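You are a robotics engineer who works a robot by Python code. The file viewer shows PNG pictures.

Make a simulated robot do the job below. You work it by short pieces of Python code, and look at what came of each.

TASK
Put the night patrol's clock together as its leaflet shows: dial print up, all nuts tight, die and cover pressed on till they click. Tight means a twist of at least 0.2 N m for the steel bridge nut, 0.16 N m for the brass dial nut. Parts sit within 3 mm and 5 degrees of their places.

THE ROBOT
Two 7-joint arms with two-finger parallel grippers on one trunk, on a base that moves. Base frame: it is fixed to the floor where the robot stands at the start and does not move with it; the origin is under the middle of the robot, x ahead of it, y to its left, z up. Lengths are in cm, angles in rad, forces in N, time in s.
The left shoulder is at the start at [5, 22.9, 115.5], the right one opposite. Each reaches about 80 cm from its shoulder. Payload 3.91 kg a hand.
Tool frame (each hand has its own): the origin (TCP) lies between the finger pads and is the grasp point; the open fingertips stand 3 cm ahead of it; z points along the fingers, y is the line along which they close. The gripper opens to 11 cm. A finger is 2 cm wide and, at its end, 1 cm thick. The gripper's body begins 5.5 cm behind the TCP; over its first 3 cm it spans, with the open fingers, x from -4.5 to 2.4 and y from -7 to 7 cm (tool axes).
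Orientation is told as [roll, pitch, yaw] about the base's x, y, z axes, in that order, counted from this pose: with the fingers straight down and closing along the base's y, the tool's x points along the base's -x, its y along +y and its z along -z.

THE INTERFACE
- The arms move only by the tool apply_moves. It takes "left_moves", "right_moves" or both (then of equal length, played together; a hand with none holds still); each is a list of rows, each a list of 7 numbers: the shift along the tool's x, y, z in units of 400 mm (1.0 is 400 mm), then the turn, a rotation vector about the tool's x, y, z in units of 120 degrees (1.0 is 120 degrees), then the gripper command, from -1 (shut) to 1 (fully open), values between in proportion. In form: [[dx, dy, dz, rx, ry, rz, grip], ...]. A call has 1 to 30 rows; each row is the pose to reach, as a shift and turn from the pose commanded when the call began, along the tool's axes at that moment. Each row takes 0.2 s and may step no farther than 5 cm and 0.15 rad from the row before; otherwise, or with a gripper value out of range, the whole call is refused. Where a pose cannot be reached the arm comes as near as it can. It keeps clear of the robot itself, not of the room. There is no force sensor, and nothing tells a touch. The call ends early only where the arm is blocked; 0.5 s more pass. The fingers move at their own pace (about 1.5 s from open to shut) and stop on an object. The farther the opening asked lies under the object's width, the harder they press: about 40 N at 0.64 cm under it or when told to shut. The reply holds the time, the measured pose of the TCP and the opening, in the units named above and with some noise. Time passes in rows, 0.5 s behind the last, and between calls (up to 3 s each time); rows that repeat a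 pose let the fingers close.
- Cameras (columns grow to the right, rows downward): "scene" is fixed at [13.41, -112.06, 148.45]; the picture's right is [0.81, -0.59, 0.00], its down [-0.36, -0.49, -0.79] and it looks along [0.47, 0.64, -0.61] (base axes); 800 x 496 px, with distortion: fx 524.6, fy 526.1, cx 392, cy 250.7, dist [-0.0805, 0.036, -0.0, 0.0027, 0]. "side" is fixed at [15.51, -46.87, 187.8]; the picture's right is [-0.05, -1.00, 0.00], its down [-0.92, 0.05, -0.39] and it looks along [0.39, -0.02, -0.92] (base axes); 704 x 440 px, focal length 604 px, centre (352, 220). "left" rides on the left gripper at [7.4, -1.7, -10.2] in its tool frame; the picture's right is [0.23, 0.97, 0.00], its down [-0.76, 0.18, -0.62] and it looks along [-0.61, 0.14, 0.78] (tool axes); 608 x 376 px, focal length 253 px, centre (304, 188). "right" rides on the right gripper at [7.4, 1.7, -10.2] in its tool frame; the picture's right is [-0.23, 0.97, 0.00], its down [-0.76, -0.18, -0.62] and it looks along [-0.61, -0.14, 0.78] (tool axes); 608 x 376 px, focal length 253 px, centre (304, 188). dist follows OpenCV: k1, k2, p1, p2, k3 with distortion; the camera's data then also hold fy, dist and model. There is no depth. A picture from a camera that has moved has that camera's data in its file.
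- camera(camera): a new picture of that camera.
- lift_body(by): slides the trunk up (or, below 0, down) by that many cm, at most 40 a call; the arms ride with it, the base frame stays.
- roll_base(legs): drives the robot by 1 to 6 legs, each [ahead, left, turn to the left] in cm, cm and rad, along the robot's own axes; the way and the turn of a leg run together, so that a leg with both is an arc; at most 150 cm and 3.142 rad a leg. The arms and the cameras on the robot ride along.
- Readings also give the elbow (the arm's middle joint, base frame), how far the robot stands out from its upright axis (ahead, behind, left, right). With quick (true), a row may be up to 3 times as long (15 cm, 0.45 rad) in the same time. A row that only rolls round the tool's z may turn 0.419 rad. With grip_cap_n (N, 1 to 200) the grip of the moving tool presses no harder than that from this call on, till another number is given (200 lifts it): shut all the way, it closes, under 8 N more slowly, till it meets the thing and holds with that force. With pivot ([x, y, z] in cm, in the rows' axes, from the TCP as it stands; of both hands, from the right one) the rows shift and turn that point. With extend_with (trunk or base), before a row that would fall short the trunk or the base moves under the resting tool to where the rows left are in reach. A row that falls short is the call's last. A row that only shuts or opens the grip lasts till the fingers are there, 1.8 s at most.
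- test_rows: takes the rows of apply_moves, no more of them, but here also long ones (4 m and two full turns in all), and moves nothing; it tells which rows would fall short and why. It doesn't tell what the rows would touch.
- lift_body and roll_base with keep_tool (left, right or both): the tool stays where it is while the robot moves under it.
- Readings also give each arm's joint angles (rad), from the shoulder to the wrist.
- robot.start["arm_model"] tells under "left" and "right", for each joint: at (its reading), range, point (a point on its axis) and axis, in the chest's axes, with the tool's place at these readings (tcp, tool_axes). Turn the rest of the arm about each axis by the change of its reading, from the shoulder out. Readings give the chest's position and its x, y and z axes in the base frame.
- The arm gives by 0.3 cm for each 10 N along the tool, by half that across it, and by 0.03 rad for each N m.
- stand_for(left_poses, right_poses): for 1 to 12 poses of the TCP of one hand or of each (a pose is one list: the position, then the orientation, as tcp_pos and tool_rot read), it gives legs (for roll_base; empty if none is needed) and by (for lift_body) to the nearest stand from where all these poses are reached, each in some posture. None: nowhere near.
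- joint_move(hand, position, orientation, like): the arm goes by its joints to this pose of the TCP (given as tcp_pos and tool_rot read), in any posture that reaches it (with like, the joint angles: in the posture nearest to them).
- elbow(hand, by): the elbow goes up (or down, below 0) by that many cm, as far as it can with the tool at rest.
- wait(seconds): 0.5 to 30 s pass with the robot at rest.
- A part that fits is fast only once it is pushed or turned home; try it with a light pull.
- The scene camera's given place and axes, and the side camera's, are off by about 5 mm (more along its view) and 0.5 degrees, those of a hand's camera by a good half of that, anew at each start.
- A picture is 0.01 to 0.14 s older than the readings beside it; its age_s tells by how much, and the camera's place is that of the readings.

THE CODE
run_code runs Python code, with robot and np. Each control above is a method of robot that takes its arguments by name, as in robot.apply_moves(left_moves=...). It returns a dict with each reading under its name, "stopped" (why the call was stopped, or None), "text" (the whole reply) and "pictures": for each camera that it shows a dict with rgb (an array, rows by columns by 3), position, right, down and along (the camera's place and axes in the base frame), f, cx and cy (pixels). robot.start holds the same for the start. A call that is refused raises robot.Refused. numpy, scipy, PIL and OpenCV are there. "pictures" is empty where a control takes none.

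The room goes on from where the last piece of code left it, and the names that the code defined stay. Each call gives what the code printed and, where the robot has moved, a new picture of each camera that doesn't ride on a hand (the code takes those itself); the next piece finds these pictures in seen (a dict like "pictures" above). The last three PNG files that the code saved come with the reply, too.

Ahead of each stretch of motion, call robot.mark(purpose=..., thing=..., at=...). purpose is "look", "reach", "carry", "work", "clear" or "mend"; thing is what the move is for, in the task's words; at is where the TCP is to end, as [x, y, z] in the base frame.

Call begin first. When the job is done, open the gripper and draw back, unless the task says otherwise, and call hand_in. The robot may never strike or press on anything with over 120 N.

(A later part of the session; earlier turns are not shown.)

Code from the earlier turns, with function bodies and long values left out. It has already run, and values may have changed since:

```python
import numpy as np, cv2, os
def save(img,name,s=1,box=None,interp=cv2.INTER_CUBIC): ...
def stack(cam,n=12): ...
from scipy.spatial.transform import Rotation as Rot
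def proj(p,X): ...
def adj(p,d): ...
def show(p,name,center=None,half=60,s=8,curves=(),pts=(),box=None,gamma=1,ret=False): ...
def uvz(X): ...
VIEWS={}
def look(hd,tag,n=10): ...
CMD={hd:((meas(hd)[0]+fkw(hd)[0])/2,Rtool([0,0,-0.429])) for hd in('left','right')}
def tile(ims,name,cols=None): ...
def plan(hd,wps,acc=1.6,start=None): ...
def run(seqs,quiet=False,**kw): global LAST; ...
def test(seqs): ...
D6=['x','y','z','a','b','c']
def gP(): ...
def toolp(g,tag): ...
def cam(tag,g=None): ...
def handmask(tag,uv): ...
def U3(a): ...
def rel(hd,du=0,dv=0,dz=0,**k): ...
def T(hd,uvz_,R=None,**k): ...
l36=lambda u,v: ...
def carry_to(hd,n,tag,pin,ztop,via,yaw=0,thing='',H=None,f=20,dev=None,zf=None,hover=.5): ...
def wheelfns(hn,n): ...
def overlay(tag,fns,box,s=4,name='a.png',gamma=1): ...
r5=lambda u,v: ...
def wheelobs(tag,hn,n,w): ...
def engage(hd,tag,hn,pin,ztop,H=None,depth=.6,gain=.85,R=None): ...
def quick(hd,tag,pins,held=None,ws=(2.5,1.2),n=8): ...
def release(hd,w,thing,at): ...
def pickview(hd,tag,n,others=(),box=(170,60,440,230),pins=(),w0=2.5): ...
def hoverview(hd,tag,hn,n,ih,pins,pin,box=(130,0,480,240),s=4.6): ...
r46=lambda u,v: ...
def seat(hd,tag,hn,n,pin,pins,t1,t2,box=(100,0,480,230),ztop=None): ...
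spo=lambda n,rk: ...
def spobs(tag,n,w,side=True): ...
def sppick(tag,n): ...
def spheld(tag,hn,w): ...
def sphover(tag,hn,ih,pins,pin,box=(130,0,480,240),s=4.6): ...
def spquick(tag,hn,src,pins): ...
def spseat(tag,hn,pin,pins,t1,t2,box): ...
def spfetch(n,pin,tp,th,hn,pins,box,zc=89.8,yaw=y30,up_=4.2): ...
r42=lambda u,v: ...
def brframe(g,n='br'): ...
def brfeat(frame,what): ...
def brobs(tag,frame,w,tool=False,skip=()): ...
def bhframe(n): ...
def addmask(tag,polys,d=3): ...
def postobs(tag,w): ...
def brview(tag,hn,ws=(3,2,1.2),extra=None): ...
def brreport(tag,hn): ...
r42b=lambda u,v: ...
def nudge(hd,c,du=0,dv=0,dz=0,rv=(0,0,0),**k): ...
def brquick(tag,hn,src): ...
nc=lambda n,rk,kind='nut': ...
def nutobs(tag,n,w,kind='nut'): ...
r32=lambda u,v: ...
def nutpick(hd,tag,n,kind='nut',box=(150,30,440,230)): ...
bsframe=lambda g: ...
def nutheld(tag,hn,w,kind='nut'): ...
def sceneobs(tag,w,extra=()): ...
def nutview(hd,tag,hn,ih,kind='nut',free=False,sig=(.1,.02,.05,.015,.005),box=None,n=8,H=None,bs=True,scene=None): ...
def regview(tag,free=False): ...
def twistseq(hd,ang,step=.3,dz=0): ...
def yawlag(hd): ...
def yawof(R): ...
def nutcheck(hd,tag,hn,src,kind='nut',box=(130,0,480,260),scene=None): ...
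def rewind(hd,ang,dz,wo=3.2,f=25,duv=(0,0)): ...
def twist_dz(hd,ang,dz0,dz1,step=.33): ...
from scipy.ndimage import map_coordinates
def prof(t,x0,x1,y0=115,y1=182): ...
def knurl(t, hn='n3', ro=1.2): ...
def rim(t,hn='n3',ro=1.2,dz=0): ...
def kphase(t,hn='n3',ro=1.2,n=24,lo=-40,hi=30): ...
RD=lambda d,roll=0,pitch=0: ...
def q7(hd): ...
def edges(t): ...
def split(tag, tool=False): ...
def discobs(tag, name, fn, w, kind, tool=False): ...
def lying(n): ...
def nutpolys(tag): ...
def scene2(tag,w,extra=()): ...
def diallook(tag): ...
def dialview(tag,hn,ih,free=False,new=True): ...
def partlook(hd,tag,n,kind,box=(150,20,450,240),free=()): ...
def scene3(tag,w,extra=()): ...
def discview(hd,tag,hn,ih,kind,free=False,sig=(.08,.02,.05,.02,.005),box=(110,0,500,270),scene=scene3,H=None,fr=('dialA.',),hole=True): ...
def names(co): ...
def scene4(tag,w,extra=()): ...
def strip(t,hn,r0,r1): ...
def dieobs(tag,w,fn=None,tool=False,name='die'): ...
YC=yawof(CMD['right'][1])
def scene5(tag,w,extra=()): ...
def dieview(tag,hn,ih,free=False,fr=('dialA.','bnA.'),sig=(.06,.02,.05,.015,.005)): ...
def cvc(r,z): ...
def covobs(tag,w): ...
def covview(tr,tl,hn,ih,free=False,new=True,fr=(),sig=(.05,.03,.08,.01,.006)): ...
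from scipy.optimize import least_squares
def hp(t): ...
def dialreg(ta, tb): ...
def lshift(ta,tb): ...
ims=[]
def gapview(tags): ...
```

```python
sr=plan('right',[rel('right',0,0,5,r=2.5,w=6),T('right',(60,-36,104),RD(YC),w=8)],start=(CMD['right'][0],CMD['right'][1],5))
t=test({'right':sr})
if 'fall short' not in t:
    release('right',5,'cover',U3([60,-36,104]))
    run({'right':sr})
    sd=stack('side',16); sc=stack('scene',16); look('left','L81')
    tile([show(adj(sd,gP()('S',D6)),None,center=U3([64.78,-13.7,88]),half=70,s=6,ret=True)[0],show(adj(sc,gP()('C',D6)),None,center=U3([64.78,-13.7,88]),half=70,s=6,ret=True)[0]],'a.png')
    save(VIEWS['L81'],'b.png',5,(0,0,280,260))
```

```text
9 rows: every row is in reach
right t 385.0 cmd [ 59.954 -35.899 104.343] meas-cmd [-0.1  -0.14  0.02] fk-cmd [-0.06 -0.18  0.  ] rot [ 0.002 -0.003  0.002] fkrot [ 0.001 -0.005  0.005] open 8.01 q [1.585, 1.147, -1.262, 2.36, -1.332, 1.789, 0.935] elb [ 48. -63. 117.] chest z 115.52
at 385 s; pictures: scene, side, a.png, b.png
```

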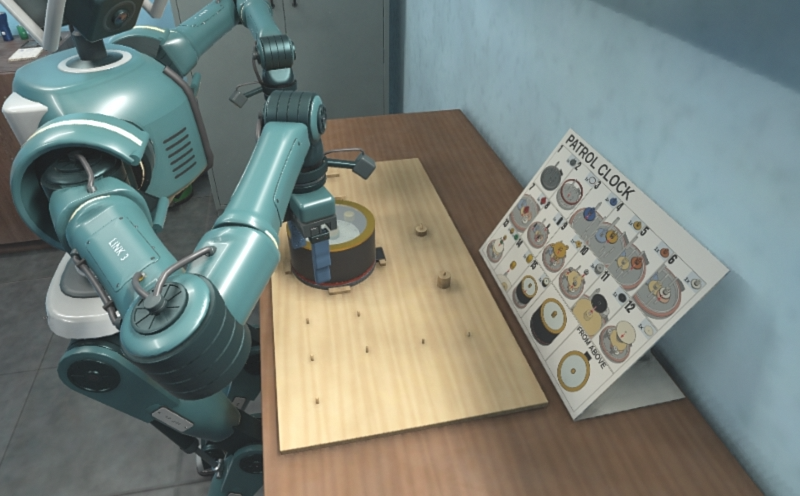

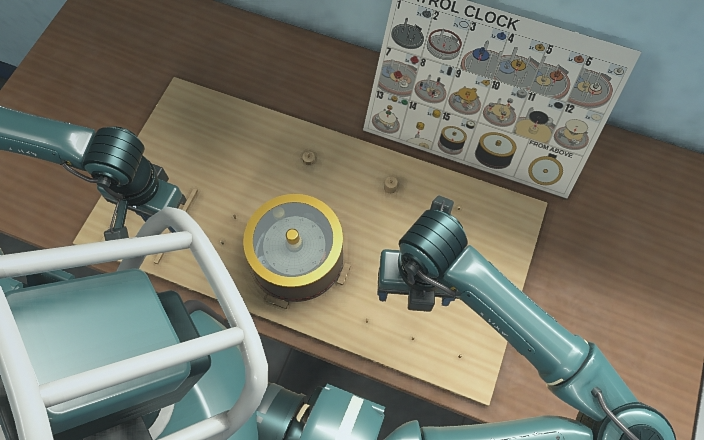

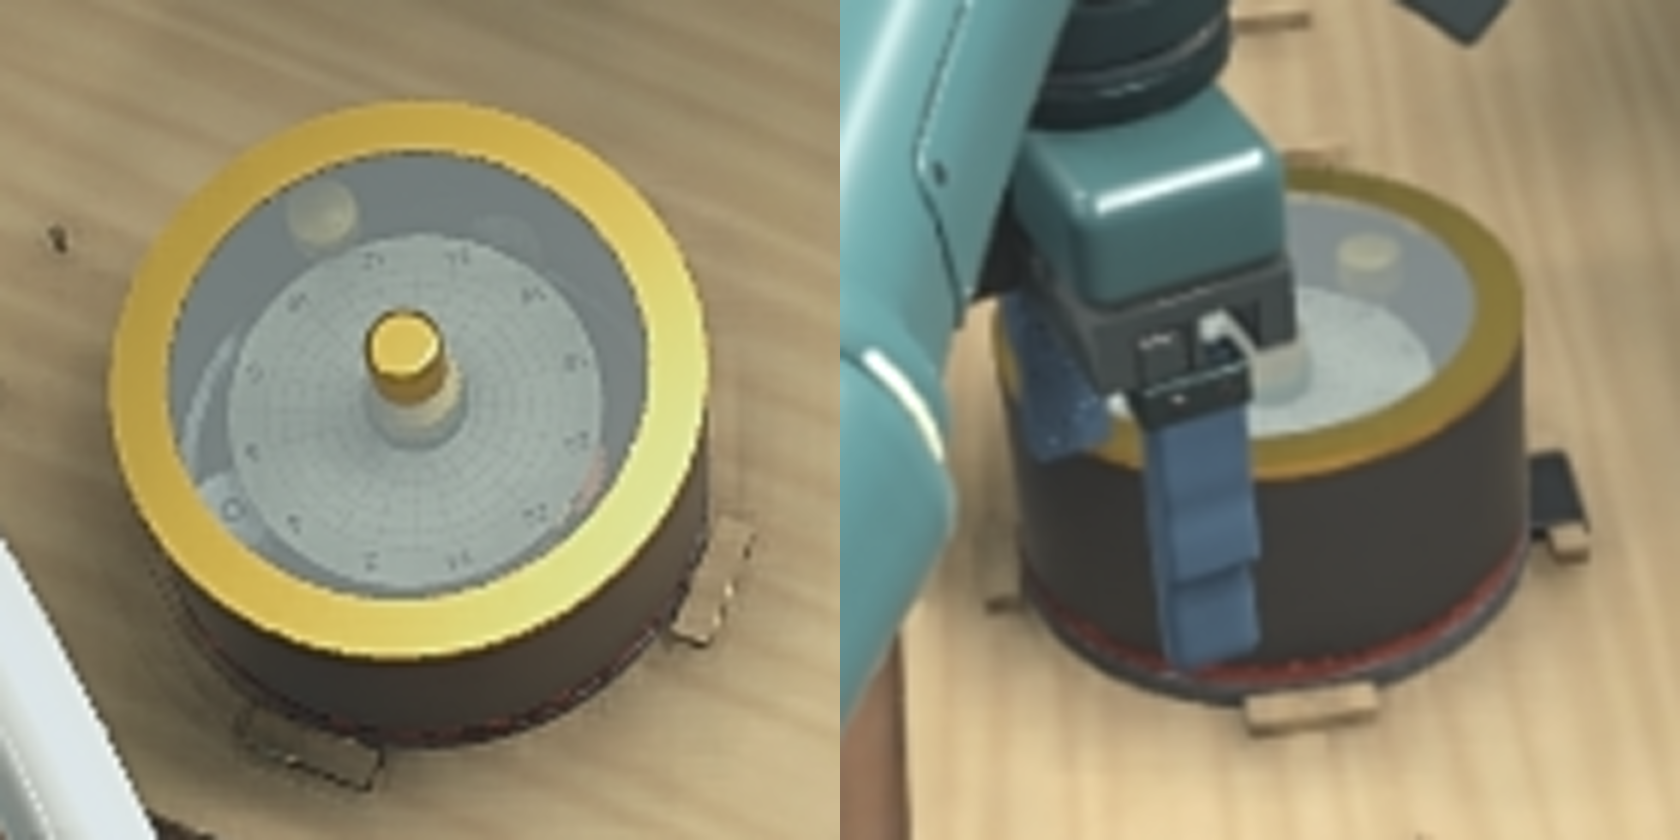

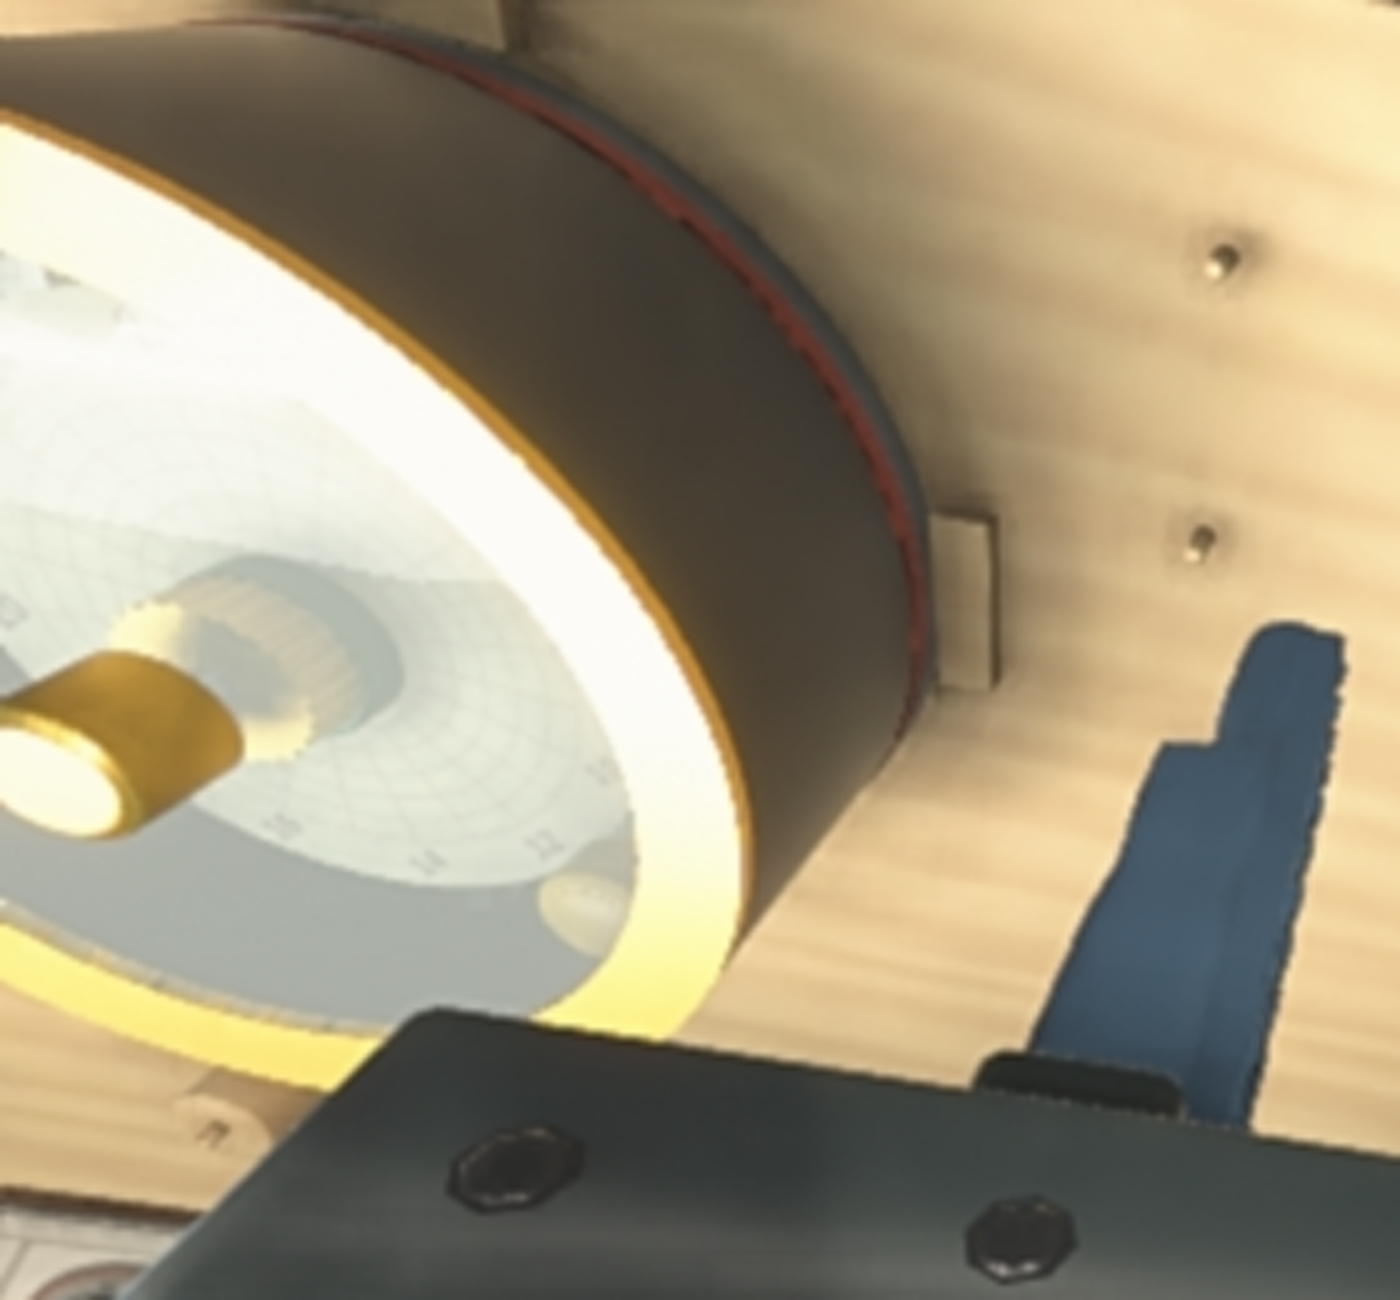

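Request:
hand_in()

```text
Handed in.
```

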